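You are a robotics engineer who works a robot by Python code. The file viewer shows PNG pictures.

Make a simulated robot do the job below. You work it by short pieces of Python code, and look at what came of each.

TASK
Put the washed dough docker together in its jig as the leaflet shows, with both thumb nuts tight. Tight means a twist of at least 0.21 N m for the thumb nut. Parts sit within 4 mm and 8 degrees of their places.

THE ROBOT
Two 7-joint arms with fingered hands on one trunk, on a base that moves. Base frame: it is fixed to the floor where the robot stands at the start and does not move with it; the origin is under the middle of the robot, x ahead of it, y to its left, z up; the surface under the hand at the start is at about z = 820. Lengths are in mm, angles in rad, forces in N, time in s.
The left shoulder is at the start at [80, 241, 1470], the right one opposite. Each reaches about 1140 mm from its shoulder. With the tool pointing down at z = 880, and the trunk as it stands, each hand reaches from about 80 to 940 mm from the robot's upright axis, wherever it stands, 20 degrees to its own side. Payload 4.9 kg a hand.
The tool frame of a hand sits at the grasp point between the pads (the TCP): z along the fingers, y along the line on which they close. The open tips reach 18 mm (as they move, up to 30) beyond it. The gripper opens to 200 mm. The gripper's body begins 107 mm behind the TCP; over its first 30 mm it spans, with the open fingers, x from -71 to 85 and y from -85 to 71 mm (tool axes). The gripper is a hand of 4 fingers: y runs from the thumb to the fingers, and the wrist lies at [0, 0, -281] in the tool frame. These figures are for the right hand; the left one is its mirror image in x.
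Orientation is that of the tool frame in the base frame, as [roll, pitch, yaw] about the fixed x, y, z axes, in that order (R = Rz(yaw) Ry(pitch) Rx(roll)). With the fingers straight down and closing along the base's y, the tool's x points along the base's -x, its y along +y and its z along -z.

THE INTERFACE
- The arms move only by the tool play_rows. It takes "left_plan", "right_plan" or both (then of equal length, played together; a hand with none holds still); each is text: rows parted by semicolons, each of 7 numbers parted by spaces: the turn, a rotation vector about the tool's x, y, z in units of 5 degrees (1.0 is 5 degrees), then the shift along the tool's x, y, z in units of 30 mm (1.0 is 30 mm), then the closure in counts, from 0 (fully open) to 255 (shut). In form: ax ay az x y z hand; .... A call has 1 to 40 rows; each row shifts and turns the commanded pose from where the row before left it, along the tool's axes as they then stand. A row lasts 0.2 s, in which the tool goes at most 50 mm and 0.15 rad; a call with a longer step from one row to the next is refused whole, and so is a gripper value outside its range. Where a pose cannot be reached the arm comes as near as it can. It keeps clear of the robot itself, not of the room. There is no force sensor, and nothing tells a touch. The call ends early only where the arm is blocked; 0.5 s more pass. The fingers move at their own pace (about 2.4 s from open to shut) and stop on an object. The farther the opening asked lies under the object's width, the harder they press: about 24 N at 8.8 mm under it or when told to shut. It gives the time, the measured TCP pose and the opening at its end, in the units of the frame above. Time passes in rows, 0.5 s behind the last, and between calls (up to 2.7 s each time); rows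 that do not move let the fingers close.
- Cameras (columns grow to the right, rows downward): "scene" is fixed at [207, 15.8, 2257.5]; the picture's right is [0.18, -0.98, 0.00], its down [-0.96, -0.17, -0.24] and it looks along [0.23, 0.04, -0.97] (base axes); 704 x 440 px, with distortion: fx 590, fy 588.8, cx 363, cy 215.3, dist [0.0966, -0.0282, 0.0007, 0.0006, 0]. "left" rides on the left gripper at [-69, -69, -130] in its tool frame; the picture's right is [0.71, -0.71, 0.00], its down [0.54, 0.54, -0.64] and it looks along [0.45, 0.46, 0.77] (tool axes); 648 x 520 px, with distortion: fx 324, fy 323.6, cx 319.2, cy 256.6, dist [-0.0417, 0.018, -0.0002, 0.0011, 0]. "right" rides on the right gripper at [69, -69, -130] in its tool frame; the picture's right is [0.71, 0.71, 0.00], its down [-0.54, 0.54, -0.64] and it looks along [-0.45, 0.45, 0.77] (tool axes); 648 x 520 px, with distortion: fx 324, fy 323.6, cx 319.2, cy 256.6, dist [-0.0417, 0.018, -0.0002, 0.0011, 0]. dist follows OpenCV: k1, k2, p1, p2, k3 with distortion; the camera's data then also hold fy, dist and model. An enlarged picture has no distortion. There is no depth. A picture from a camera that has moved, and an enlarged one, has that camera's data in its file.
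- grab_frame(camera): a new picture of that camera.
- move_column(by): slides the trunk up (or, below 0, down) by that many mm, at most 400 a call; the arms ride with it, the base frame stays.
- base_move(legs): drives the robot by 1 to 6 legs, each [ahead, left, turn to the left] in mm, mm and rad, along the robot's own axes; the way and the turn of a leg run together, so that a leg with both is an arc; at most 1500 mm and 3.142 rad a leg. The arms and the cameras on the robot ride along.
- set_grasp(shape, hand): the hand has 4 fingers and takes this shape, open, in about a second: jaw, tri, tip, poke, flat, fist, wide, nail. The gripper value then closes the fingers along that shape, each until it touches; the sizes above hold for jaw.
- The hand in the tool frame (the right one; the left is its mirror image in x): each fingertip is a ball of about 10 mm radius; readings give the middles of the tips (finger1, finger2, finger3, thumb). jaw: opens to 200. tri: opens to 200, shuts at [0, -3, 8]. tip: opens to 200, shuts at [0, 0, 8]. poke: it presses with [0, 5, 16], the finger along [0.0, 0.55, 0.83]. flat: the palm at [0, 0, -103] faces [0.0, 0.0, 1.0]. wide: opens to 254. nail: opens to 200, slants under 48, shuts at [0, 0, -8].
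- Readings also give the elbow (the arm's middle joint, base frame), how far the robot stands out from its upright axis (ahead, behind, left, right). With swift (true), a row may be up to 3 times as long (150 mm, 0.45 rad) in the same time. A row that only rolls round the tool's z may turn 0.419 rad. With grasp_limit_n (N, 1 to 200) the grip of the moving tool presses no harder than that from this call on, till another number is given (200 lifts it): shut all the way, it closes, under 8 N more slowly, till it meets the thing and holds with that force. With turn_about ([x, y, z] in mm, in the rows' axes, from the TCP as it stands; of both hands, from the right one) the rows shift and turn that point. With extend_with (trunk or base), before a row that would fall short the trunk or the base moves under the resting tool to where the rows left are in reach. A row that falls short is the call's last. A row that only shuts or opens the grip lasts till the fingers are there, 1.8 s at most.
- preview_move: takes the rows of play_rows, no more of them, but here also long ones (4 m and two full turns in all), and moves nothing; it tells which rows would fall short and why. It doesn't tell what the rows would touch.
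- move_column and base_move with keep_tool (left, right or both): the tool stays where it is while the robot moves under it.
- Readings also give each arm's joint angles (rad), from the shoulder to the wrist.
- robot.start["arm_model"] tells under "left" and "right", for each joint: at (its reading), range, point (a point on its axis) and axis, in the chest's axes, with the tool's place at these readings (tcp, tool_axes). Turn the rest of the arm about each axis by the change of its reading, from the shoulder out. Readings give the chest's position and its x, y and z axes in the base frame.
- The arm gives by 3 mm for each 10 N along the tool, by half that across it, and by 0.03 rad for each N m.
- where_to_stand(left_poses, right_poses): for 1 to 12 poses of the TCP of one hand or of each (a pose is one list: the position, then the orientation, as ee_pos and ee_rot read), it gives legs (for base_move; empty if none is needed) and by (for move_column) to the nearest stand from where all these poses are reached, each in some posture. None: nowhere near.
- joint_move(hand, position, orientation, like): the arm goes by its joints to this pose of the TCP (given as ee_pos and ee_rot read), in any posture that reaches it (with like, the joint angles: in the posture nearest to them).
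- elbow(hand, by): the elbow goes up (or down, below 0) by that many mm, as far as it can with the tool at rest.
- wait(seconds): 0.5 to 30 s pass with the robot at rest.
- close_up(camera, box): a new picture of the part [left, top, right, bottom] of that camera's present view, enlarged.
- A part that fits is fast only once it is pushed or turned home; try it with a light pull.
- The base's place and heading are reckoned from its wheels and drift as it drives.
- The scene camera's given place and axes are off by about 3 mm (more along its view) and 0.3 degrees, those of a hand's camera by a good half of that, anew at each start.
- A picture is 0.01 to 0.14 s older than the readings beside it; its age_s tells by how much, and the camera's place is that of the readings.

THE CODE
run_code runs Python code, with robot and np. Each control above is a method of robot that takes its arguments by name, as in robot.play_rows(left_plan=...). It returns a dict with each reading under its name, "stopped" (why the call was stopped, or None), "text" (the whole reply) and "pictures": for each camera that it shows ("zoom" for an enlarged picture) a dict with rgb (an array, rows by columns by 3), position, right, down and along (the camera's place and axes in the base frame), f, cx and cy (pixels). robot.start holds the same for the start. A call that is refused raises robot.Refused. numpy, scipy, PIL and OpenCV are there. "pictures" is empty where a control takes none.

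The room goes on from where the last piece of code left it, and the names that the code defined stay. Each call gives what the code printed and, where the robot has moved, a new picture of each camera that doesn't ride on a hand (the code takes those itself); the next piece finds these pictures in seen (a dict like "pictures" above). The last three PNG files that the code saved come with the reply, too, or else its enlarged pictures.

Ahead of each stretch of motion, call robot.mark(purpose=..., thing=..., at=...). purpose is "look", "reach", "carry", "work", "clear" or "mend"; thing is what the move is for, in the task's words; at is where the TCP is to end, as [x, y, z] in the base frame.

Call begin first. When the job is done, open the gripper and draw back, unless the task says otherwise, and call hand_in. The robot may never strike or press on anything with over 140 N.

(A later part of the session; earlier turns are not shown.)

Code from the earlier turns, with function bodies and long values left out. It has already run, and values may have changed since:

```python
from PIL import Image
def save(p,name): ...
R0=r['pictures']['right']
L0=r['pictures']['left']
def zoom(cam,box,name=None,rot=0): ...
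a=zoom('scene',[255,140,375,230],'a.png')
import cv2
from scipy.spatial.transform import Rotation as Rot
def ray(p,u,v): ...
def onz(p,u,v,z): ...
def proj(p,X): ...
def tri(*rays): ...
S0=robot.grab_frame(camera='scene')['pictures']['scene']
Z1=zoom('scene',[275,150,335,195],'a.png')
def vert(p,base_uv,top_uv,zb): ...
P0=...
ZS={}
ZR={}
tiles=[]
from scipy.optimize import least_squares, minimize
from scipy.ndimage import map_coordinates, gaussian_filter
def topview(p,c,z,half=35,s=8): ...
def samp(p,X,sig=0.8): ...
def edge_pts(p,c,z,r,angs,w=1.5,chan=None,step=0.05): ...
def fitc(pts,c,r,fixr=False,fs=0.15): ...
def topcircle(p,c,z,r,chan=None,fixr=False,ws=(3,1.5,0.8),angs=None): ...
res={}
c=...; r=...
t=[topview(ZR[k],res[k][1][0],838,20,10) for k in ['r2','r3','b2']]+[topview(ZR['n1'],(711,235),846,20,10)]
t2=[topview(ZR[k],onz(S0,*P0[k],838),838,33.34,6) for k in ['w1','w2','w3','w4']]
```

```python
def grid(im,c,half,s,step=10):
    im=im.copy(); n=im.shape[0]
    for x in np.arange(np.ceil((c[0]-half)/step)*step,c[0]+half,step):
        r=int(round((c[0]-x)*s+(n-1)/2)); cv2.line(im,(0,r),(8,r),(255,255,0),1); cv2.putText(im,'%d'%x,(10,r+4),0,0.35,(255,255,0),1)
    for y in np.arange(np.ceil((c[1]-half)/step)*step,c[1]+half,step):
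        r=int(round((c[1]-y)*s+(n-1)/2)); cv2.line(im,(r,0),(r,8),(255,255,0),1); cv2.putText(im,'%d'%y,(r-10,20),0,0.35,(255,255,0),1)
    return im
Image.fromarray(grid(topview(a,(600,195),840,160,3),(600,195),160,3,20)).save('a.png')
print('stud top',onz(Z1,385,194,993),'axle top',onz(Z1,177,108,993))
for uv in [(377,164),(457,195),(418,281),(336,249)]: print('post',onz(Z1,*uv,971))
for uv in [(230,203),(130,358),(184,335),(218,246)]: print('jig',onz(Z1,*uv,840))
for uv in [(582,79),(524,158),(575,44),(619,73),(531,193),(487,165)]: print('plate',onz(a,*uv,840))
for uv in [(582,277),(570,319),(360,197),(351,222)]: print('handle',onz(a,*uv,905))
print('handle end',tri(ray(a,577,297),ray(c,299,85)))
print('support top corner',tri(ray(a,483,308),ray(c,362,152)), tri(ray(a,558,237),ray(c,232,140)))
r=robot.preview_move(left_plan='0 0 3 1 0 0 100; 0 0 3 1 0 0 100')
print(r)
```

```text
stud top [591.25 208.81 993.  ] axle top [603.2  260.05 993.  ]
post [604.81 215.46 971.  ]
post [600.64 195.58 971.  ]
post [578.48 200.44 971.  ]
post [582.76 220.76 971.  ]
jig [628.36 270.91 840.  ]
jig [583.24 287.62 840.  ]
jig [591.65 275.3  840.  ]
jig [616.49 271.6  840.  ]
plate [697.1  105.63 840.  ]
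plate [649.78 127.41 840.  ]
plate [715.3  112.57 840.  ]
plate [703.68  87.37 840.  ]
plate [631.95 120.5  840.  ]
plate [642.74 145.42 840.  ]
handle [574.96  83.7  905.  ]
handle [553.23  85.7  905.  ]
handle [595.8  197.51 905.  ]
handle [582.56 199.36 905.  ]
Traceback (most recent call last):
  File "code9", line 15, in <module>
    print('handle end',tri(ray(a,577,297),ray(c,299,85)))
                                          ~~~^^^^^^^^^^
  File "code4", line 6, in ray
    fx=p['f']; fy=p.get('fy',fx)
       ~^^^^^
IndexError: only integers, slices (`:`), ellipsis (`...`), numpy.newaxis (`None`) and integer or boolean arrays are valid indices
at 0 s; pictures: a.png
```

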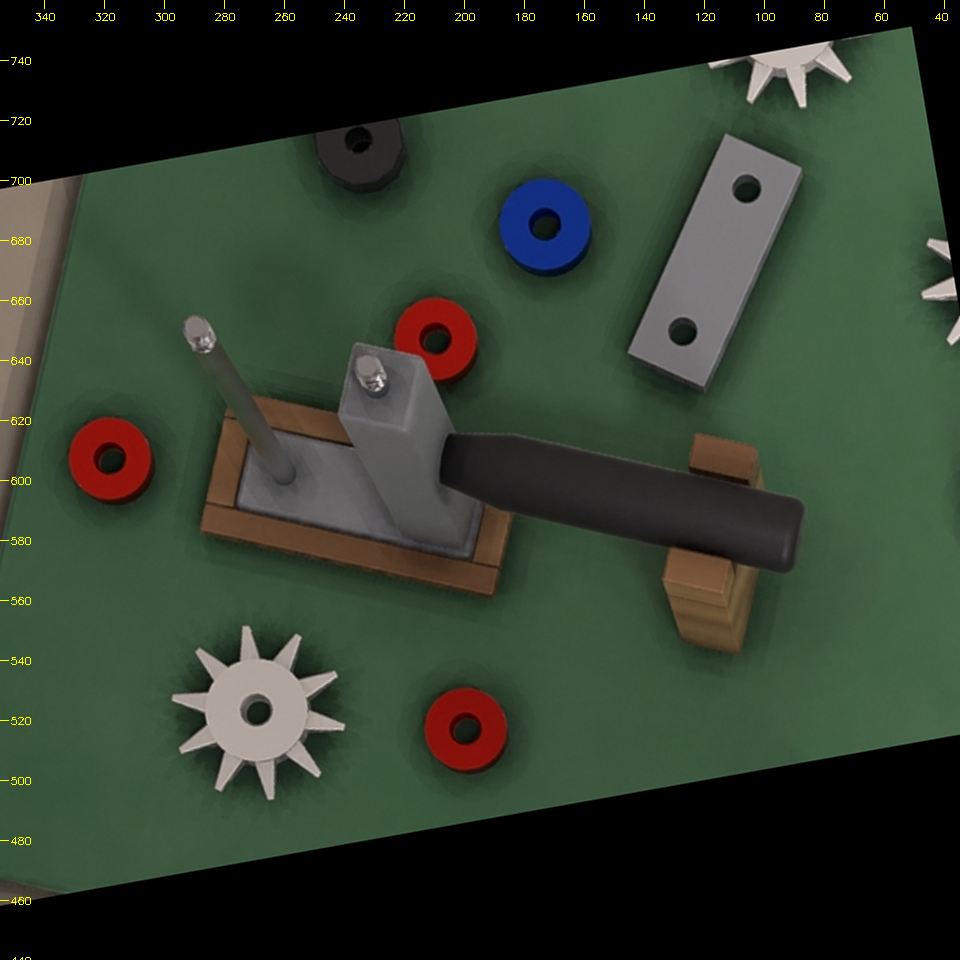

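```python
def Rcam(az,tilt=0.,taz=0.,hand='left'):
    """fingers down; az = azimuth (deg) of the hand camera; body leans by tilt (deg) toward azimuth taz"""
    base=-45 if hand=='left' else -135
    R=Rot.from_euler('z',az-base,degrees=True).as_matrix()@np.diag([-1.,1,-1])
    if tilt:
        ax=np.array([-np.sin(np.radians(taz)),np.cos(np.radians(taz)),0])
        R=Rot.from_rotvec(ax*np.radians(tilt)).as_matrix()@R
    return R
def Rof(rpy): return Rot.from_euler('xyz',rpy).as_matrix()
def rpy(R): return Rot.from_matrix(R).as_euler('xyz').tolist()
st=robot.start
CMD={h:[np.array(st[h+'_ee_pos'],float),Rof(st[h+'_ee_rot']),0.] for h in ('left','right')}
def rows_from(p0,R0,seq):
    out=[]
    for p,R,g in seq:
        t=R0.T@(np.asarray(p,float)-p0)/30; w=Rot.from_matrix(R0.T@R).as_rotvec()/np.radians(5)
        out.append(' '.join('%.5f'%x for x in np.r_[w,t])+' %.1f'%g); p0=np.asarray(p,float);R0=R
    return '; '.join(out)
def lin(p0,R0,p1,R1,n,g):
    w=Rot.from_matrix(R1@R0.T).as_rotvec()
    return [(p0+(np.array(p1)-p0)*(i/n),Rot.from_rotvec(w*i/n).as_matrix()@R0,g) for i in range(1,n+1)]
p0,Rr,_=CMD['left']
print(robot.preview_move(left_plan='0 0 3 1 0 0 100; 0 0 3 1 0 0 100'))
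for nm,pt in dict(b2=(685,173,850),w4=(702,-204,850),r7=(505,-246,850),n2=(378,-169,850),w2=(750,-35,850),b1=(757,283,850)).items():
    for az in (-45,-103,-193):
        mid=np.array([603,260,1030.])
        seq=lin(p0,Rr,mid,Rcam(az),8,100)+lin(mid,Rcam(az),pt,Rcam(az),10,100)
        r=robot.preview_move(left_plan=rows_from(p0,Rr,seq)); print(nm,az,r['text'][:300].replace('\n',' | '))
```

```text
{'stopped': None, 'text': 'every row is in reach\nleft fingertips at the last pose, as now bent (base frame): [[534.0, 363.0, 1178.0], [494.0, 513.0, 1178.0], [344.0, 473.0, 1178.0], [384.0, 322.0, 1178.0]]', 'every row is in reach': '', 'left fingertips at the last pose, as now bent (base frame)': [[534.0, 363.0, 1178.0], [494.0, 513.0, 1178.0], [344.0, 473.0, 1178.0], [384.0, 322.0, 1178.0]], 'pictures': {}}
b2 -45 left hand would fall short: row 4, 5, 6, 7, 8, 9, 10, 11, 12, 13, 14, 15, 16, 17, 18 (row 4: joint 1, 2 at its end (1 is at the shoulder); short by 32.0 mm and 0.0 rad; another posture of the arm reaches the last pose; with extend_with the robot looks for a place from which the rows are in reach) | le
b2 -103 left hand would fall short: row 4, 5, 6, 7, 8, 9, 10, 11, 12, 13, 14, 15, 16, 17, 18 (row 4: joint 1, 2 at its end (1 is at the shoulder); short by 32.0 mm and 0.122 rad; another posture of the arm reaches the last pose; with extend_with the robot looks for a place from which the rows are in reach) | 
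b2 -193 left hand would fall short: row 4, 5, 6, 7, 8, 9, 10, 11, 12, 13, 14, 15, 16, 17, 18 (row 4: joint 1, 2 at its end (1 is at the shoulder); short by 31.0 mm and 0.314 rad; another posture of the arm reaches the last pose; with extend_with the robot looks for a place from which the rows are in reach) | 
w4 -45 left hand would fall short: row 4, 5, 6, 7, 8, 9, 10, 11, 12, 13, 14, 15, 16, 17, 18 (row 4: joint 1, 2 at its end (1 is at the shoulder); short by 32.0 mm and 0.0 rad; another posture of the arm reaches the last pose; with extend_with the robot looks for a place from which the rows are in reach) | le
w4 -103 left hand would fall short: row 4, 5, 6, 7, 8, 9, 10, 11, 12, 13, 14, 15, 16, 17, 18 (row 4: joint 1, 2 at its end (1 is at the shoulder); short by 32.0 mm and 0.122 rad; another posture of the arm reaches the last pose; with extend_with the robot looks for a place from which the rows are in reach) | 
w4 -193 left hand would fall short: row 4, 5, 6, 7, 8, 9, 10, 11, 12, 13, 14, 15, 16, 17, 18 (row 4: joint 1, 2 at its end (1 is at the shoulder); short by 31.0 mm and 0.314 rad; another posture of the arm reaches the last pose; with extend_with the robot looks for a place from which the rows are in reach) | 
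r7 -45 left hand would fall short: row 4, 5, 6, 7, 8, 9, 10, 11, 12, 13, 14, 15, 16, 17, 18 (row 4: joint 1, 2 at its end (1 is at the shoulder); short by 32.0 mm and 0.0 rad; another posture of the arm reaches the last pose; with extend_with the robot looks for a place from which the rows are in reach) | le
r7 -103 left hand would fall short: row 4, 5, 6, 7, 8, 9, 10, 11, 12, 13, 14, 15, 16, 17, 18 (row 4: joint 1, 2 at its end (1 is at the shoulder); short by 32.0 mm and 0.122 rad; another posture of the arm reaches the last pose; with extend_with the robot looks for a place from which the rows are in reach) | 
r7 -193 left hand would fall short: row 4, 5, 6, 7, 8, 9, 10, 11, 12, 13, 14, 15, 16, 17, 18 (row 4: joint 1, 2 at its end (1 is at the shoulder); short by 31.0 mm and 0.314 rad; another posture of the arm reaches the last pose; with extend_with the robot looks for a place from which the rows are in reach) | 
n2 -45 left hand would fall short: row 4, 5, 6, 7, 8, 9, 10, 11, 12, 13, 14, 15, 16, 17, 18 (row 4: joint 1, 2 at its end (1 is at the shoulder); short by 32.0 mm and 0.0 rad; another posture of the arm reaches the last pose; with extend_with the robot looks for a place from which the rows are in reach) | le
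n2 -103 left hand would fall short: row 4, 5, 6, 7, 8, 9, 10, 11, 12, 13, 14, 15, 16, 17, 18 (row 4: joint 1, 2 at its end (1 is at the shoulder); short by 32.0 mm and 0.122 rad; another posture of the arm reaches the last pose; with extend_with the robot looks for a place from which the rows are in reach) | 
n2 -193 left hand would fall short: row 4, 5, 6, 7, 8, 9, 10, 11, 12, 13, 14, 15, 16, 17, 18 (row 4: joint 1, 2 at its end (1 is at the shoulder); short by 31.0 mm and 0.314 rad; another posture of the arm reaches the last pose; with extend_with the robot looks for a place from which the rows are in reach) | 
w2 -45 left hand would fall short: row 4, 5, 6, 7, 8, 9, 10, 11, 12, 13, 14, 15, 16, 17, 18 (row 4: joint 1, 2 at its end (1 is at the shoulder); short by 32.0 mm and 0.0 rad; another posture of the arm reaches the last pose; with extend_with the robot looks for a place from which the rows are in reach) | le
w2 -103 left hand would fall short: row 4, 5, 6, 7, 8, 9, 10, 11, 12, 13, 14, 15, 16, 17, 18 (row 4: joint 1, 2 at its end (1 is at the shoulder); short by 32.0 mm and 0.122 rad; another posture of the arm reaches the last pose; with extend_with the robot looks for a place from which the rows are in reach) | 
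w2 -193 left hand would fall short: row 4, 5, 6, 7, 8, 9, 10, 11, 12, 13, 14, 15, 16, 17, 18 (row 4: joint 1, 2 at its end (1 is at the shoulder); short by 31.0 mm and 0.314 rad; another posture of the arm reaches the last pose; with extend_with the robot looks for a place from which the rows are in reach) | 
b1 -45 left hand would fall short: row 4, 5, 6, 7, 8, 9, 10, 11, 12, 13, 14, 15, 16, 17, 18 (row 4: joint 1, 2 at its end (1 is at the shoulder); short by 32.0 mm and 0.0 rad; another posture of the arm reaches the last pose; with extend_with the robot looks for a place from which the rows are in reach) | le
b1 -103 left hand would fall short: row 4, 5, 6, 7, 8, 13, 15, 16, 17, 18 (row 4: joint 1, 2 at its end (1 is at the shoulder); short by 32.0 mm and 0.122 rad; another posture of the arm reaches the last pose; with extend_with the robot looks for a place from which the rows are in reach) | left fingertips at 
b1 -193 left hand would fall short: row 4, 5, 6, 7, 8, 9, 10, 11, 12, 13, 14, 15, 16, 17, 18 (row 4: joint 1, 2 at its end (1 is at the shoulder); short by 31.0 mm and 0.314 rad; another posture of the arm reaches the last pose; with extend_with the robot looks for a place from which the rows are in reach) |
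at 0 s; pictures: scene
```

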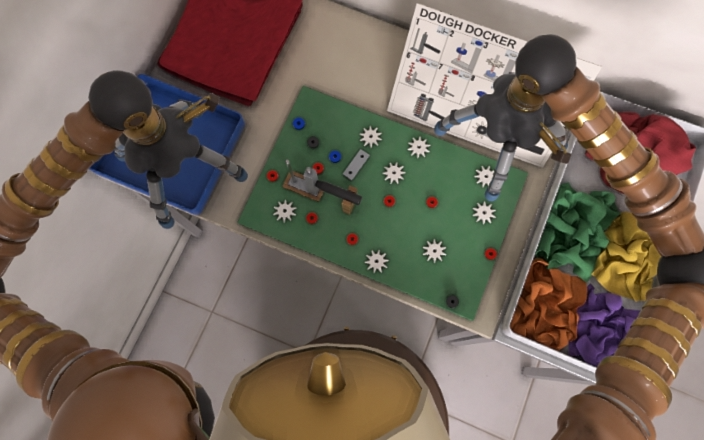

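```python
for uv in [(190,236),(127,356),(183,232),(118,354)]: print('skirting/floor',onz(S0,*uv,0))
for uv in [(200,217),(497,338),(270,250),(560,150),(92,168)]: print('table edge',onz(S0,*uv,828))
for uv in [(287,152),(375,272)]: print('L skirt',onz(L0,*uv,0))
for uv in [(200,233),(440,333),(525,372)]: print('legs',onz(S0,*uv,0))
for uv in [(240,220),(302,87),(527,170),(472,319)]: print('mat',onz(S0,*uv,833))
print(robot.where_to_stand(right_poses=[[757,283,850]+rpy(Rcam(-103,hand='right')),[603,260,1030]+rpy(Rcam(-103,hand='right')),[609,360,850]+rpy(Rcam(-103,hand='right')),[378,-169,850]+rpy(Rcam(-103,hand='right')),[713,236,850]+rpy(Rcam(-103,hand='right'))])['text'])
zoom('scene',[0,150,350,440],'a.png'); zoom('left',[230,0,600,450],'b.png');
```

```text
skirting/floor [547.19 757.43   0.  ]
skirting/floor [ 72.67 868.74   0.  ]
skirting/floor [557.97 787.67   0.  ]
skirting/floor [ 74.33 902.48   0.  ]
table edge [473.38 473.14 828.  ]
table edge [ 310.86 -285.79  828.  ]
table edge [422.04 285.81 828.  ]
table edge [ 803.97 -384.36  828.  ]
table edge [549.66 764.24 828.  ]
L skirt [287.77 812.1    0.  ]
L skirt [-507.68  982.68    0.  ]
legs [565.4  722.65   0.  ]
legs [ 350.55 -250.61    0.  ]
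legs [ 269.47 -573.67    0.  ]
mat [482.12 373.54 833.  ]
mat [859.15 293.85 833.  ]
mat [ 735.1  -308.33  833.  ]
mat [ 343.35 -221.98  833.  ]
legs: [[225.0, 150.0, 0.0]]
by: 0.0
at 0 s; pictures: scene, a.png, b.png
```

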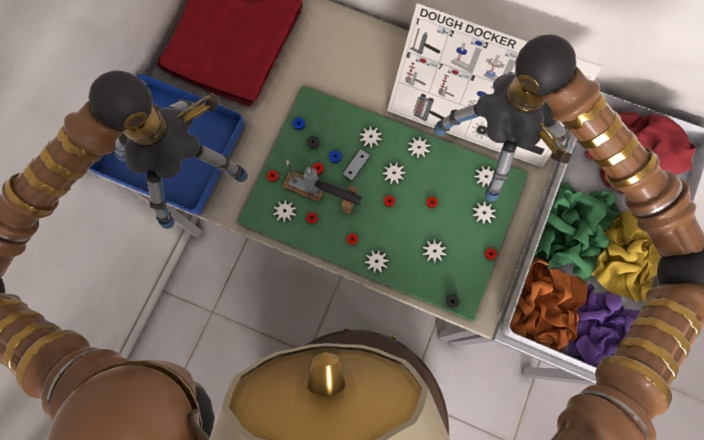

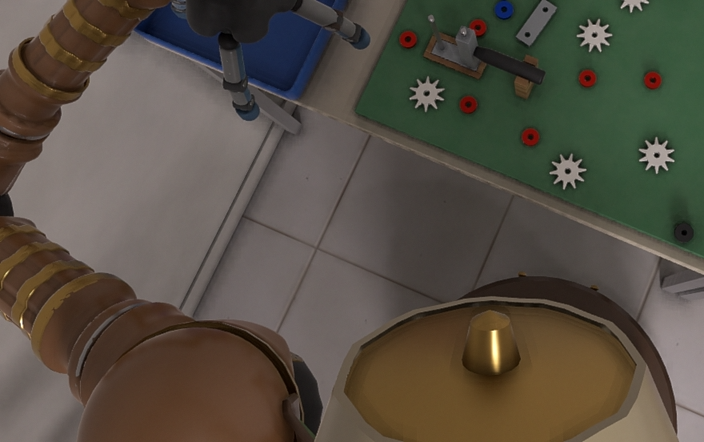

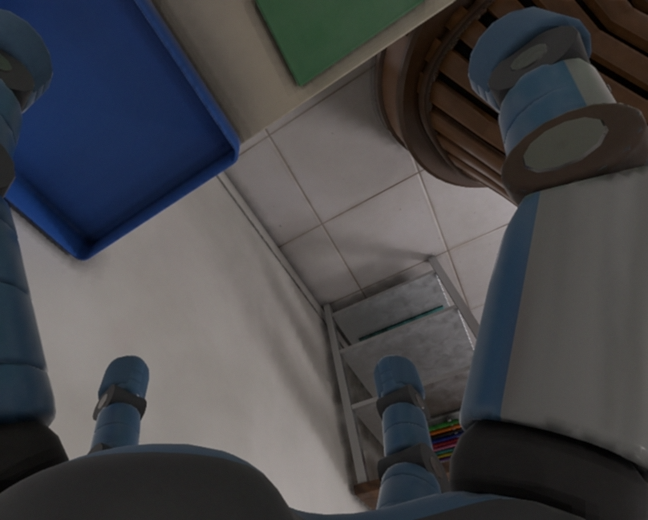

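```python
def RC(az,tilt=0.,taz=0.): return Rcam(az,tilt,taz,'right')
pts=dict(b2=(685,173,850),b1=(757,283,850),r1=(620,380,850),w8=(525,271,850),w1=(757,96,850),w4=(702,-204,850),r7=(505,-246,850),n2=(378,-169,850),w7=(439,25,850))
p0,Rr,_=CMD['right']
for th in (25,30,35):
    Q=Rot.from_euler('z',-th,degrees=True).as_matrix()
    for az in (-103,-193,-13):
        out=[]
        for nm,pt in pts.items():
            mid=Q@np.array([603,260,1030.]); pt=Q@np.array(pt,float)
            up=pt+[0,0,150]
            seq=lin(p0,Rr,mid,RC(az-th),8,100)+lin(mid,RC(az-th),up,RC(az-th),8,100)+lin(up,RC(az-th),pt,RC(az-th),3,100)
            r=robot.preview_move(right_plan=rows_from(p0,Rr,seq)); t=r['text'].split('\n')[0]
            if 'every row' not in t: out.append((nm,t[27:170]))
        print(th,az,out)
```

```text
25 -103 [('n2', ': row 15, 16, 17 (row 15: joint 4 at its end (1 is at the shoulder); short by 41.0 mm and 0.0 rad; another posture of the arm reaches the last ')]
25 -193 [('n2', ': row 15, 16, 17 (row 15: joint 4 at its end (1 is at the shoulder); short by 39.0 mm and 0.0 rad; another posture of the arm reaches the last ')]
25 -13 [('n2', ': row 15, 16, 17 (row 15: joint 4 at its end (1 is at the shoulder); short by 39.0 mm and 0.0 rad; another posture of the arm reaches the last ')]
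30 -103 [('n2', ': row 14, 15, 16, 17, 19 (row 14: joint 4 at its end (1 is at the shoulder); short by 7.0 mm and 0.0 rad; another posture of the arm reaches th')]
30 -193 [('n2', ': row 14, 15, 16, 17, 19 (row 14: joint 4 at its end (1 is at the shoulder); short by 6.0 mm and 0.0 rad; another posture of the arm reaches th')]
30 -13 [('n2', ': row 14, 15, 16, 17, 19 (row 14: joint 4 at its end (1 is at the shoulder); short by 6.0 mm and 0.0 rad; another posture of the arm reaches th')]
35 -103 [('n2', ': row 14, 15, 16, 17, 18, 19 (row 14: joint 4 at its end (1 is at the shoulder); short by 32.0 mm and 0.0 rad; another posture of the arm reach')]
35 -193 [('n2', ': row 14, 15, 16, 17, 18, 19 (row 14: joint 4 at its end (1 is at the shoulder); short by 31.0 mm and 0.0 rad; another posture of the arm reach')]
35 -13 [('n2', ': row 14, 15, 16, 17, 18, 19 (row 14: joint 4 at its end (1 is at the shoulder); short by 31.0 mm and 0.0 rad; another posture of the arm reach')]
at 0 s; pictures: scene
```

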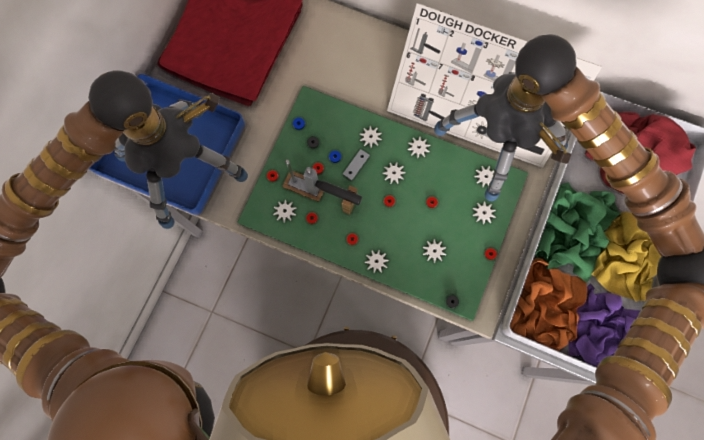

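```python
robot.mark(purpose='reach',thing='first blue spacer',at=[685,173,852])
r=robot.base_move(legs=[[0,0,0.45]])
print(r['text'])
LAST=r
R1=robot.grab_frame(camera='right')['pictures']['right']; save(R1,'a.png')
zoom('scene',[380,0,610,170],'b.png');
```

```text
time: 1.9
left_ee_pos: [265.5, 589.5, 1183.8]
left_ee_rot: [-3.142, -0.001, -2.685]
left_finger_gap: 200.1
left_shape: jaw
left_fingertips: [[-109.8, 0.1, 8.3], [0.5, 109.4, 8.1], [109.7, -0.1, 8.3], [0.4, -109.9, 8.1]]
left_joint angles: [-1.749, -1.157, 1.817, 2.248, 1.377, -2.007, 2.332]
left_elbow: [-112.6, 657.1, 1299.9]
right_ee_pos: [663.8, 135.8, 1198.0]
right_ee_rot: [-3.139, -0.005, -2.682]
right_finger_gap: 199.8
right_shape: jaw
right_fingertips: [[109.2, 0.2, 8.3], [-0.6, 108.7, 7.8], [-109.1, 0.1, 7.8], [0.0, -109.5, 8.3]]
right_joint angles: [0.695, 1.182, -1.208, 1.881, 1.276, -2.016, -0.525]
right_elbow: [595.8, -240.6, 1315.8]
trunk travel left (down, up): [-488.0, 352.0]
robot x, y, heading: [-0.6, -3.4, 0.462]
stands out: [776.0, 300.0, 734.0, 569.0]
chest position: [5.3, 3.1, 1470.6]
chest axes: [[0.896, 0.4441, -0.0042], [-0.4441, 0.896, -0.0003], [0.0037, 0.0021, 1.0]]
at 2 s; pictures: scene, a.png, b.png
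```

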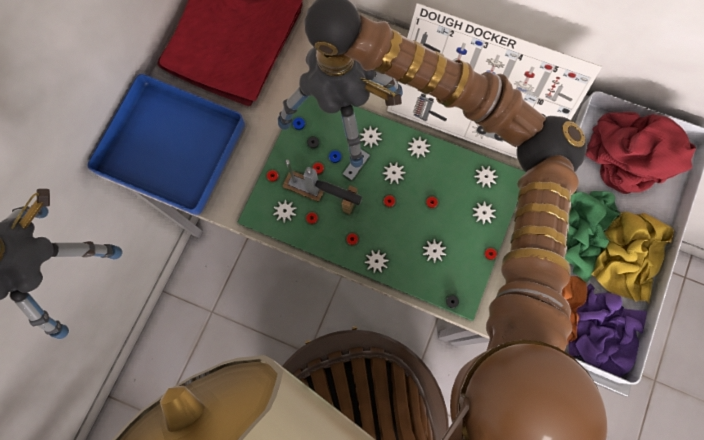

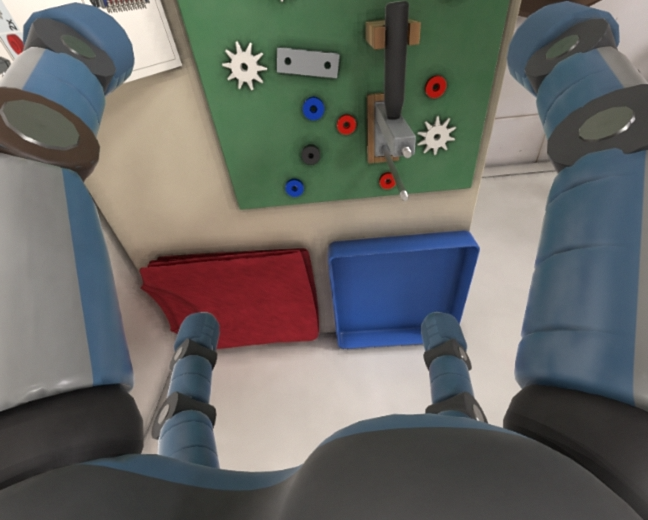

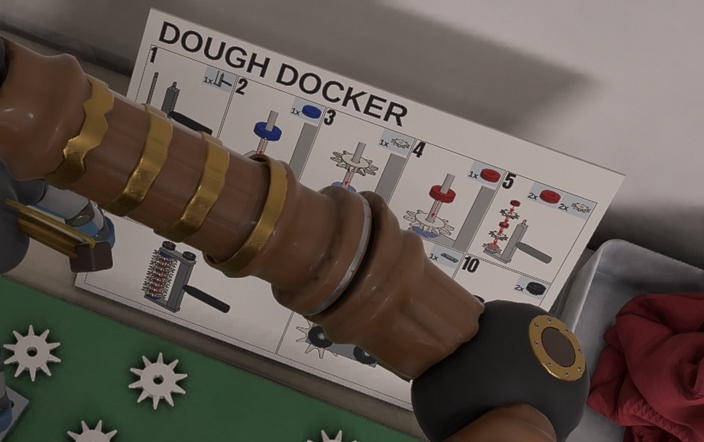

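```python
def look(X,name=None,w=108,cam='right',ref=None):
    ref=ref or robot.grab_frame(camera=cam)['pictures'][cam]
    u,v=proj(ref,X); W,H=(648,520) if cam!='scene' else (704,440)
    h=w*H/W
    l=min(max(u-w/2,0),W-w); t=min(max(v-h/2,0),H-h)
    return zoom(cam,[int(round(l)),int(round(t)),int(round(l+w)),int(round(t+h))],name)
V1={}
for k,X in dict(b2=(685,173,840),r2=(647,210,840),r3=(517,200,840),b1=(757,282,840),r1=(609,320,840),w1=(757,96,840),w8=(524,269,840),pl=(674,117,840),n1=(711,235,845),ax=(597,235,990)).items():
    V1[k]=look(X,ref=R1)
save(V1['ax'],'a.png')
def cray(p,c,z):
    o=np.array(p['position'],float); d=np.r_[c[:2],z]-o; return o,d/np.linalg.norm(d)
RAD=dict(r=13.6,b=15.1,w=17.2); CH=dict(r=(-1,0,0),b=(0,0,-1),w=None)
res1={}
for k in ['b2','r2','r3','b1','r1']:
    X=onz(S0,*P0[k],840); c_,r_,e=topcircle(V1[k],X,840,RAD[k[0]],CH[k[0]],ws=(6,3,1.5,0.8))
    res1[k]=(c_,r_)
    print(k,c_,r_,e, tri(cray(V1[k],c_,840),cray(ZR[k],res[k][1][0],838)) if k in res else '', tri(cray(V1[k],c_,840),cray(ZS[k],res[k][0][0],838)) if k in res else '')
Image.fromarray(np.hstack([topview(V1[k],res1[k][0],840,20,10) for k in res1])).save('b.png')
Image.fromarray(grid(topview(V1['ax'],(597,235),993,50,8),(597,235),50,8,10)).save('c.png')
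```

```text
b2 [684.35 167.74] 15.167274842277822 0.0017677819410222284 (array([682.7 , 165.97, 847.61]), [0.87058807224483, 0.8705880722448206]) (array([686.51, 172.08, 831.51]), [2.469685512391085, 2.469685512390997])
r2 [645.8 204.4] 13.663585089665164 0.001299381968729918 (array([644.78, 202.13, 847.44]), [0.8497249987917633, 0.8497249987916715]) (array([647.27, 208.49, 834.27]), [2.484529916879383, 2.484529916879328])
r3 [515.03 194.02] 13.660166778022289 0.004428639181079497 (array([515.75, 192.2 , 846.67]), [0.8853190893251348, 0.8853190893251295]) (array([515.9 , 196.93, 839.94]), [2.9664333968242116, 2.966433396824281])
b1 [756.03 276.84] 15.175642782690915 0.0016890672954144037 (array([753.06, 273.01, 848.22]), [0.8895740605289569, 0.8895740605291662]) (array([760.06, 283.14, 828.09]), [1.1236314547640114, 1.1236314547638115])
r1 [605.47 313.74] 13.68177751489297 0.013012232051071493
at 2 s; pictures: a.png, b.png, c.png
```

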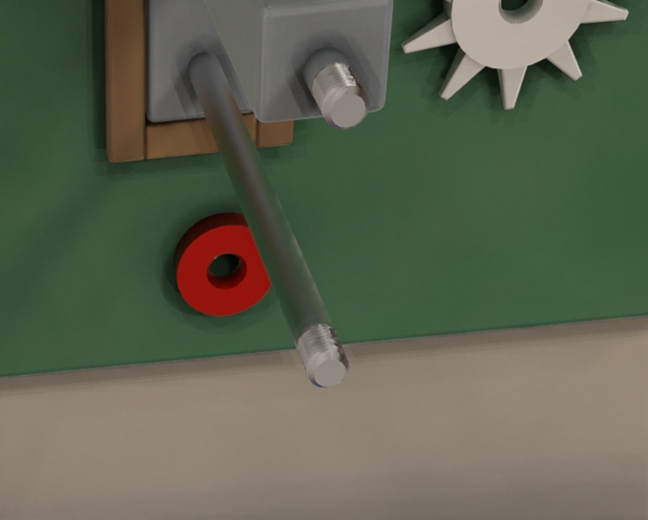

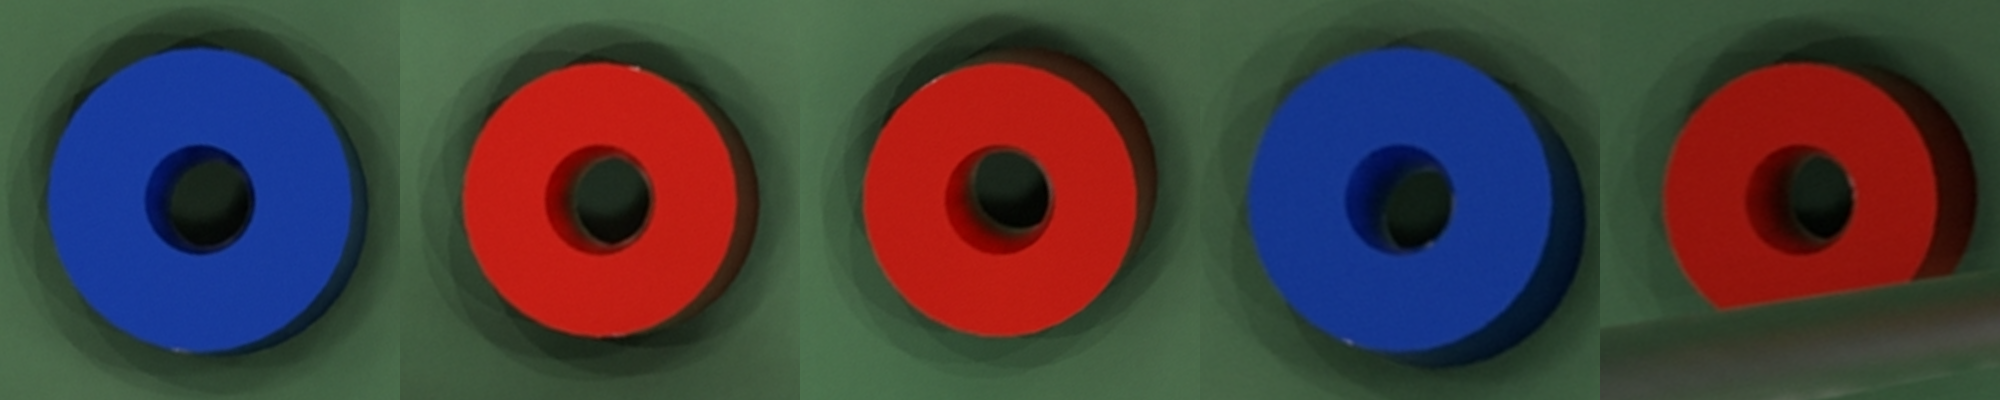

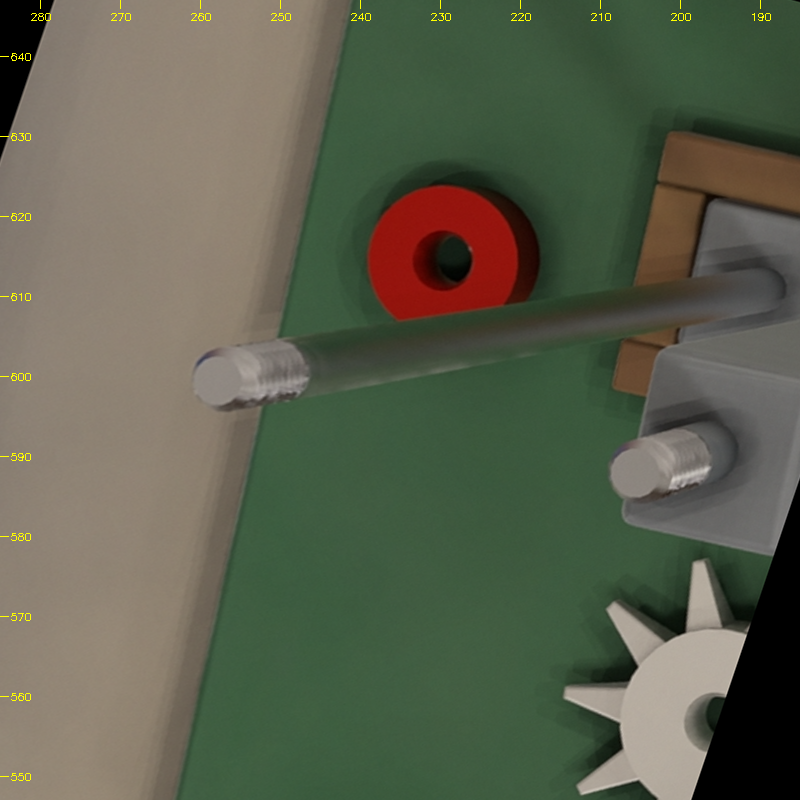

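```python
def Rq(q):  # q=(az,tx,ty): camera azimuth, lean vector of the body in degrees
    t=np.hypot(q[1],q[2]); return RC(q[0],t,np.degrees(np.arctan2(q[2],q[1])))
def qof(R,near=-103):
    up=-R[:,2]; t=np.degrees(np.arccos(np.clip(up[2],-1,1))); h=np.hypot(up[0],up[1])
    tx,ty=(t*up[0]/h,t*up[1]/h) if h>1e-9 else (0,0)
    R0_=Rq((0,tx,ty))
    D=R0_.T@R; az=-np.degrees(np.arctan2(D[1,0],D[0,0]))
    az=near+(az-near+180)%360-180
    return np.array([az,tx,ty])
def W(p,az=None,tilt=None,g=None,v=42,r=25): return dict(p=np.array(p,float),az=az,tilt=tilt,g=g,v=v,r=r)
def plan(state,wps,acc=14.,wmax=7.8):
    """state: 7-vector x y z az tx ty g. rounded polyline, speed-limited; returns rows of states"""
    S=[np.array(state,float)]
    for w in wps:
        s=S[-1].copy(); s[:3]=w['p']
        if w['az'] is not None: s[3]=w['az']
        if w['tilt'] is not None: s[4:6]=w['tilt']
        if w['g'] is not None: s[6]=w['g']
        S.append(s)
    def ln(a,b): return max(np.linalg.norm((b-a)[:3]),np.linalg.norm((b-a)[3:6])*3,1e-6)
    D=[S[0]];V=[wps[0]['v']]
    cur=S[0]
    for i in range(1,len(S)):
        w=wps[i-1]
        if i<len(S)-1:
            l0=ln(S[i-1],S[i]);l1=ln(S[i],S[i+1])
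            a=S[i]+(S[i-1]-S[i])*min(w['r']/l0,0.5); b=S[i]+(S[i+1]-S[i])*min(w['r']/l1,0.5)
        else: a=b=S[i]
        n=max(2,int(ln(cur,a)/0.5))
        for t in np.linspace(0,1,n+1)[1:]: D.append(cur+(a-cur)*t);V.append(w['v'])
        if i<len(S)-1:
            n=max(4,int((ln(a,S[i])+ln(S[i],b))/0.5))
            for t in np.linspace(0,1,n+1)[1:]:
                D.append((1-t)**2*a+2*t*(1-t)*S[i]+t*t*b); V.append(w['v']*(1-t)+wps[i]['v']*t)
        cur=b
    D=np.array(D);V=np.array(V,float)
    dp=np.linalg.norm(np.diff(D[:,:3],axis=0),axis=1); da=np.linalg.norm(np.diff(D[:,3:6],axis=0),axis=1)
    ds=np.maximum(np.maximum(dp,da*3),1e-9)
    vl=np.minimum(V[1:]*ds/np.maximum(dp,1e-12),wmax*ds/np.maximum(da,1e-12)); vl=np.minimum(vl,48)
    v=np.r_[vl[0],vl]; v[0]=min(v[0],3);v[-1]=min(v[-1],2)
    for i in range(1,len(v)): v[i]=min(v[i],np.sqrt(v[i-1]**2+2*acc*ds[i-1]))
    for i in range(len(v)-2,-1,-1): v[i]=min(v[i],np.sqrt(v[i+1]**2+2*acc*ds[i]))
    T=np.r_[0,np.cumsum(ds/((v[1:]+v[:-1])/2))]
    n=int(np.ceil(T[-1])); tt=np.arange(1,n+1)*T[-1]/n
    return np.stack([np.interp(tt,T,D[:,j]) for j in range(7)],1)
def text_of(state,rows):
    return rows_from(np.array(state[:3],float),Rq(state[3:6]),[(s[:3],Rq(s[3:6]),s[6]) for s in rows])
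def meas(r=None,near=None):
    r=r or LAST
    return np.r_[r['right_ee_pos'],qof(Rof(r['right_ee_rot']),ST[3] if near is None else near)]
ST=np.r_[meas(LAST,-103),0.]
LOG=[]
def run(rows,**kw):
    global ST,LAST
    rows=np.array(rows,float)
    for i in range(0,len(rows),40):
        ch=rows[i:i+40]
        r=robot.play_rows(right_plan=text_of(ST,ch),**kw)
        ST=ch[-1].copy(); LAST=r; LOG.append((ST.copy(),r))
        if r['stopped']: print('STOPPED',r['stopped'],r['text']); break
    m=meas()
    print('t=%.1f rows=%d cmd'%(r['time'],len(rows)),ST,'err',m-ST[:6],'gap',r['right_finger_gap'])
    print('  tips',r['right_fingertips'],'q',r['right_joint angles'])
    return r
def prev(rows,state=None):
    out=robot.preview_move(right_plan=text_of(ST if state is None else state,rows[:40]))['text'].split('\n')[0]; return out
print(ST)
rows=plan(ST,[W((684,168,1025),az=-122,tilt=(0,0),g=185,v=25)])
print(len(rows),prev(rows))
r=run(rows)
print(r['text'])
R2=robot.grab_frame(camera='right')['pictures']['right']; save(R2,'a.png')
```

```text
[ 663.8   135.8  1198.   -108.67    0.19    0.26    0.  ]
9 every row is in reach
t=4.8 rows=9 cmd [ 684.  168. 1025. -122.    0.    0.  185.] err [-0.8   0.8   0.9   0.15  0.01 -0.03] gap 58.0
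  tips [[36.5, -0.3, 7.8], [-0.3, 35.6, 7.5], [-36.4, -0.1, 8.7], [0.0, -39.3, 8.3]] q [0.705, 1.161, -1.546, 1.705, 1.162, -1.642, -0.363]
time: 4.8
left_ee_pos: [264.8, 589.4, 1185.1]
left_ee_rot: [-3.142, -0.001, -2.685]
left_finger_gap: 200.1
left_shape: jaw
left_fingertips: [[-109.8, 0.1, 8.3], [0.5, 109.4, 8.1], [109.7, -0.1, 8.3], [0.4, -109.9, 8.1]]
left_joint angles: [-1.749, -1.157, 1.815, 2.248, 1.375, -2.007, 2.332]
left_elbow: [-112.0, 657.3, 1301.1]
right_ee_pos: [683.2, 168.8, 1025.9]
right_ee_rot: [3.141, 0.0, -2.912]
right_finger_gap: 58.0
right_shape: jaw
right_fingertips: [[36.5, -0.3, 7.8], [-0.3, 35.6, 7.5], [-36.4, -0.1, 8.7], [0.0, -39.3, 8.3]]
right_joint angles: [0.705, 1.161, -1.546, 1.705, 1.162, -1.642, -0.363]
right_elbow: [587.2, -239.4, 1292.3]
right joints allow a turn about the tool's z of: [3.665, -2.618]
trunk travel left (down, up): [-488.0, 352.0]
robot x, y, heading: [-0.6, -3.3, 0.46]
stands out: [774.0, 300.0, 735.0, 561.0]
chest position: [5.1, 3.9, 1471.0]
chest axes: [[0.8963, 0.4435, -0.0041], [-0.4435, 0.8963, -0.001], [0.0032, 0.0027, 1.0]]
at 5 s; pictures: scene, a.png
```

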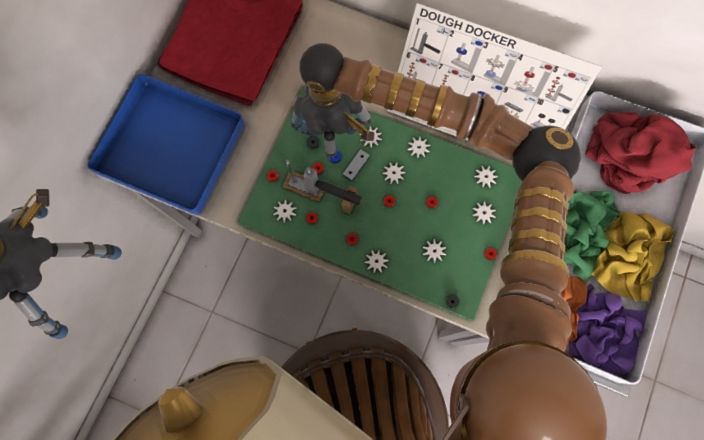

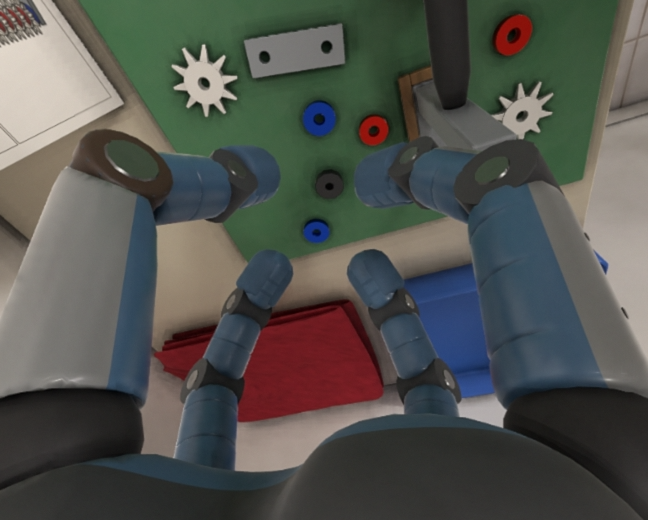

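```python
V2={}
for k,X in dict(b2=(684,168,842),r2=(646,204,842),r3=(515,194,842),b1=(756,277,842),w1=(756,90,842),w8=(522,263,842),pl=(672,111,842),n1=(710,230,846)).items():
    V2[k]=look(X,ref=R2,w=108 if k!='pl' else 130)
res2={}
for k in ['b2','r2','r3','b1']:
    c_,r_,e=topcircle(V2[k],res1[k][0],840,RAD[k[0]],CH[k[0]],ws=(4,3,1.5,0.8))
    res2[k]=(c_,r_)
    z1=V1[k]['position'][2];z2=V2[k]['position'][2]; r1_=res1[k][1]
    # height from apparent size
    zz=(r1_/(z1-840)*z1-r_/(z2-840)*z2)/(r1_/(z1-840)-r_/(z2-840))
    print(k,c_,r_,e, tri(cray(V1[k],res1[k][0],840),cray(V2[k],c_,840)),'z by size',zz,'R',r_*(z2-zz)/(z2-840))
# finger joints in the tool frame
CAMP=np.array([69,-69,-130.])
def totool(p,r=None):
    r=r or LAST; R=Rof(r['right_ee_rot']); t=np.array(r['right_ee_pos'])
    q=dict(p); q['position']=R.T@(np.array(p['position'])-t)
    for k in ('right','down','along'): q[k]=R.T@np.array(p[k])
    return q
T2=totool(R2); print(T2['position'],T2['right'],T2['down'],T2['along'])
def onplane(p,u,v,ax,val):
    o,d=ray(p,u,v); return o+d*(val-o[ax])/d[ax]
print('thumb j',onplane(T2,130,160,0,12),onplane(T2,236,165,0,10))
print('f1 j',onplane(T2,494,170,1,-12),onplane(T2,410,157,1,-10))
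print('f3 j',onplane(T2,195,374,1,-12),onplane(T2,231,303,1,-10))
im=np.ascontiguousarray(R2['rgb']).astype(np.uint8); im=cv2.resize(im,None,fx=2,fy=2)
for t in LAST['right_fingertips']:
    t=np.array(t); d=t-T2['position']; d/=np.linalg.norm(d); e1=np.cross(d,[0,0,1]); e1/=np.linalg.norm(e1); e2=np.cross(d,e1)
    for a_ in np.linspace(0,6.28,60):
        u,v=proj(T2,t+10*(np.cos(a_)*e1+np.sin(a_)*e2)); cv2.circle(im,(int(2*u+.5),int(2*v+.5)),1,(255,255,0),-1)
Image.fromarray(im).save('a.png')
```

```text
b2 [683.35 166.72] 15.238707300178207 0.0032398284137995503 (array([686.38, 172.1 , 820.91]), [0.4074044876129485, 0.4074044876129353]) z by size 844.1231167031932 R 15.038863252454172
r2 [644.5  203.57] 13.726063055981014 0.0012263483244083773 (array([645.82, 211.55, 818.46]), [0.5252573443297947, 0.5252573443294587]) z by size 844.0046593753192 R 13.551227791657361
r3 [513.02 192.99] 13.698182521823087 0.007312265461067113 (array([517.91, 189.46, 852.48]), [0.7576221404110155, 0.7576221404109185]) z by size 842.4495218395907 R 13.591458611995142
b1 [755.25 276.59] 15.268282136602847 0.0014863900086350412 (array([756.9 , 278.85, 836.06]), [0.17704037657201863, 0.17704037657213803]) z by size 845.3235641002593 R 15.00975262434124
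[  68.44  -69.99 -128.54] [0.71 0.71 0.  ] [-0.54  0.54 -0.64] [-0.46  0.46  0.76]
thumb j [ 12.   -80.18 -52.43] [ 10.   -55.69 -14.17]
f1 j [ 74.85 -12.   -50.07] [ 57.49 -10.    -9.71]
f3 j [-73.25 -12.   -47.91] [-59.75 -10.   -10.02]
at 5 s; pictures: a.png
```

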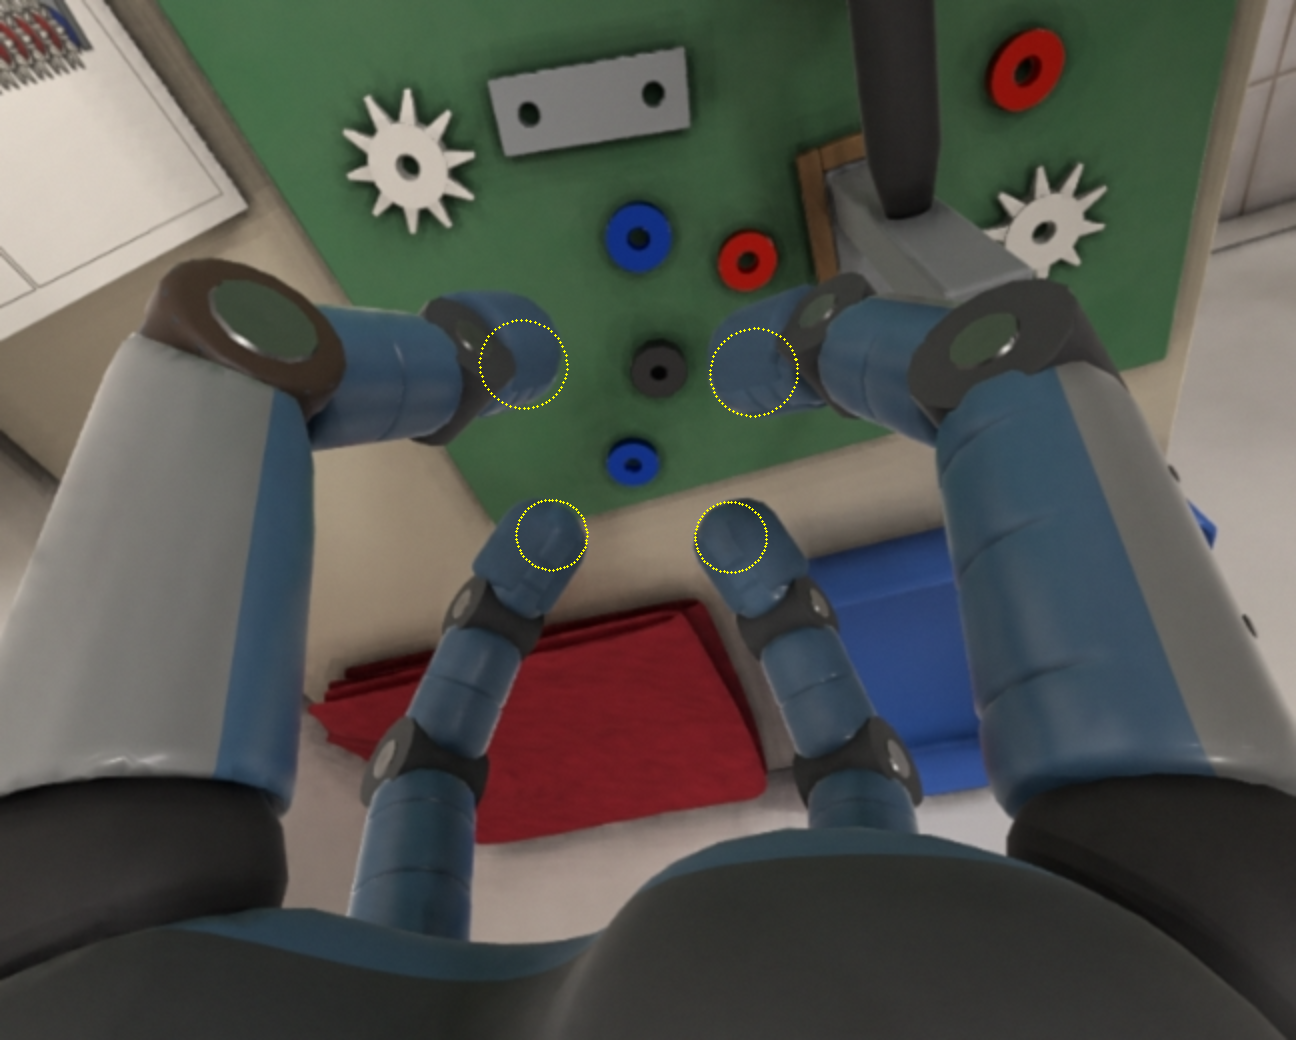

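```python
r_turn=None
for nm,p,rr in (('R0',R0,robot.start),('R2',R2,LAST)):
    T=totool(p,rr); M=np.array([T['right'],T['down'],T['along']])
    print(nm,T['position'],np.round(M,4).tolist())
ZT=844.5
def atz(p,c,z0,z1):
    o,d=cray(p,c,z0); return (o+d*(z1-o[2])/d[2])[:2]
A_=np.array([atz(ZS[k],res[k][0][0],838,ZT) for k in ['b2','r2','r3','b1']])
B_=np.array([atz(V2[k],res2[k][0],840,ZT) for k in ['b2','r2','r3','b1']])
B1=np.array([atz(V1[k],res1[k][0],840,ZT) for k in ['b2','r2','r3','b1']])
print(A_,B_,B1,sep='\n')
sh=(B_-A_).mean(0); print(sh)
AX=np.array([600.3,254.5]); SD=np.array([588.4,203.6]); ZM=837.; ZTIP=996.
def jig_frame():
    u=(SD-AX)/np.linalg.norm(SD-AX); return u,np.array([-u[1],u[0]])
def hand_spheres(s,rho):
    R=Rq(s[3:6]); P=[];rad=[];lab=[]
    k1=np.interp(rho,[10,37,70,110],[68,76,82,86]); k2=np.interp(rho,[10,37,70,110],[36,58,80,101]); z2=np.interp(rho,[10,37,70,110],[-5,-11,-16,-17])
    ch=np.array([[55,-115,15],[k1,-50,14],[k2,z2,12.5],[rho,8,10]])
    for n,(dx,dy) in dict(f1=(1,0),f2=(0,1),f3=(-1,0),th=(0,-1)).items():
        for a,b in zip(ch[:-1],ch[1:]):
            for t in np.linspace(0,1,9):
                q=a+(b-a)*t; P.append([q[0]*dx,q[0]*dy,q[1]]);rad.append(q[2]);lab.append(n)
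    for z in (-109,-125,-140,-159):
        for rr in (66,45,20):
            for a in np.linspace(0,2*np.pi,48,endpoint=False): P.append([rr*np.cos(a),rr*np.sin(a),z]);rad.append(6);lab.append('body')
    for t in np.linspace(0,1,5): P.append([69-25*t,-69+25*t,-137-15*t]);rad.append(20);lab.append('cam')
    return np.array(P)@R.T+s[:3],np.array(rad),np.array(lab)
NST=0
def jig_dist(P):
    u,v=jig_frame(); U=(P[:,:2]-AX)@u; Vv=(P[:,:2]-AX)@v; Z=P[:,2]
    def box(u0,u1,hv,z0,z1): return np.linalg.norm(np.maximum(np.stack([abs(U-(u0+u1)/2)-(u1-u0)/2,abs(Vv)-hv,abs(Z-(z0+z1)/2)-(z1-z0)/2],1),0),axis=1)
    def cyl(u0,r,z0,z1): return np.hypot(np.maximum(np.hypot(U-u0,Vv)-r,0),np.maximum(abs(Z-(z0+z1)/2)-(z1-z0)/2,0))
    D=dict(axle=cyl(0,4,ZM,ZTIP),stud=cyl(52,4,ZM,ZTIP),post=box(41.5,62.5,12,ZM,ZTIP-21),handle=box(62,184,12,897,925),support=box(136,162,26,ZM,925),jig=box(-24,78,22,ZM,ZM+10))
    if NST>1: D['stack']=cyl(0,30,ZM,ZM+8+NST*7.7)
    return D
def clear(rows,rho=None):
    best={}
    for i,s in enumerate(np.atleast_2d(rows)):
        P,rad,lab=hand_spheres(s,rho if rho else 10+100*(1-s[6]/255))
        for k,d in jig_dist(P).items():
            j=np.argmin(d-rad); val=(d-rad)[j]
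            if k not in best or val<best[k][0]: best[k]=(round(float(val),1),str(lab[j]),i)
    return {k:v for k,v in best.items() if v[0]<25}
for az in (-115,-122,-130): print(az,clear(np.array([683,166,855,az,0,0,200])))
```

```text
R0 [  68.24  -68.7  -129.62] [[0.7061, 0.7081, -0.0019], [-0.5435, 0.5402, -0.6426], [-0.454, 0.4547, 0.7662]]
R2 [  68.44  -69.99 -128.54] [[0.7075, 0.7067, 0.0005], [-0.5403, 0.5415, -0.6441], [-0.4555, 0.4554, 0.765]]
[[683.56 172.76]
 [645.62 209.17]
 [516.05 199.14]
 [754.8  280.59]]
[[682.62 165.55]
 [644.33 201.87]
 [514.73 191.44]
 [753.5  273.84]]
[[683.88 166.62]
 [645.69 202.94]
 [516.13 192.65]
 [754.9  274.71]]
[-1.22 -7.24]
-115 {'post': (16.9, 'body', 0), 'handle': (12.4, 'f1', 0), 'support': (16.6, 'f1', 0)}
-122 {'post': (16.8, 'body', 0), 'handle': (7.9, 'f1', 0), 'support': (22.7, 'f1', 0)}
-130 {'post': (16.9, 'body', 0), 'handle': (4.0, 'f1', 0), 'jig': (21.0, 'f1', 0)}
at 5 s; pictures: none, as the robot has not moved
```

```python
rows=plan(ST,[W((683.2,164.9,888),az=-120,g=198,v=25)])
print(clear(rows))
r=run(rows); r3_=r
R3=robot.grab_frame(camera='right')['pictures']['right']; save(R3,'a.png')
V3={};res3={}
for k in ['b2','r2','b1']:
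    V3[k]=look(np.r_[B_[['b2','r2','r3','b1'].index(k)],ZT],ref=R3)
    c_,r_,e=topcircle(V3[k],B_[['b2','r2','r3','b1'].index(k)],ZT,RAD[k[0]],CH[k[0]],ws=(4,3,1.5,0.8)); res3[k]=(c_,r_)
    zc=V3[k]['position'][2]
    print(k,c_,r_,e,'z by size',zc-(zc-ZT)*(15 if k[0]=='b' else 13.5)/r_, tri(cray(V3[k],c_,ZT),cray(V2[k],res2[k][0],840)),tri(cray(V3[k],c_,ZT),cray(V1[k],res1[k][0],840)))
Image.fromarray(np.hstack([topview(V3[k],res3[k][0],ZT,22,10) for k in res3])).save('b.png')
print(totool(R3)['position'])
```

```text
{'handle': (12.7, 'f1', 6), 'support': (22.1, 'f1', 6)}
t=6.7 rows=7 cmd [ 683.2  164.9  888.  -120.     0.     0.   198. ] err [-1.4  -0.5   0.7  -0.3  -0.05 -0.05] gap 44.8
  tips [[31.6, 0.4, 8.3], [0.3, 30.8, 8.2], [-31.6, -0.2, 8.0], [-0.1, -33.0, 8.6]] q [0.698, 1.042, -1.688, 1.545, 1.037, -1.452, -0.459]
b2 [681.73 166.12] 16.06282732920615 0.3045132030337694 z by size 856.0395056184491 (array([682.09, 165.69, 844.89]), [0.5252120147305274, 0.5252120147305257]) (array([683.91, 168.5 , 838.73]), [0.7106935264130507, 0.7106935264130072])
r2 [643.58 203.22] 13.525388498685615 0.054816115065767335 z by size 844.8273661360042 (array([643.75, 200.41, 848.46]), [0.4240319420376188, 0.42403194203766137]) (array([644.63, 203.01, 844.64]), [1.0672387677210053, 1.0672387677209012])
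b1 [753.47 275.46] 15.136865432828623 0.0059072368087065286 z by size 846.0769005538983 (array([752.2 , 272.61, 846.87]), [0.42497381911827115, 0.42497381911850185]) (array([754.34, 275.35, 844.14]), [0.8006715213863997, 0.8006715213863094])
[  68.46  -68.25 -130.51]
at 7 s; pictures: scene, a.png, b.png
```

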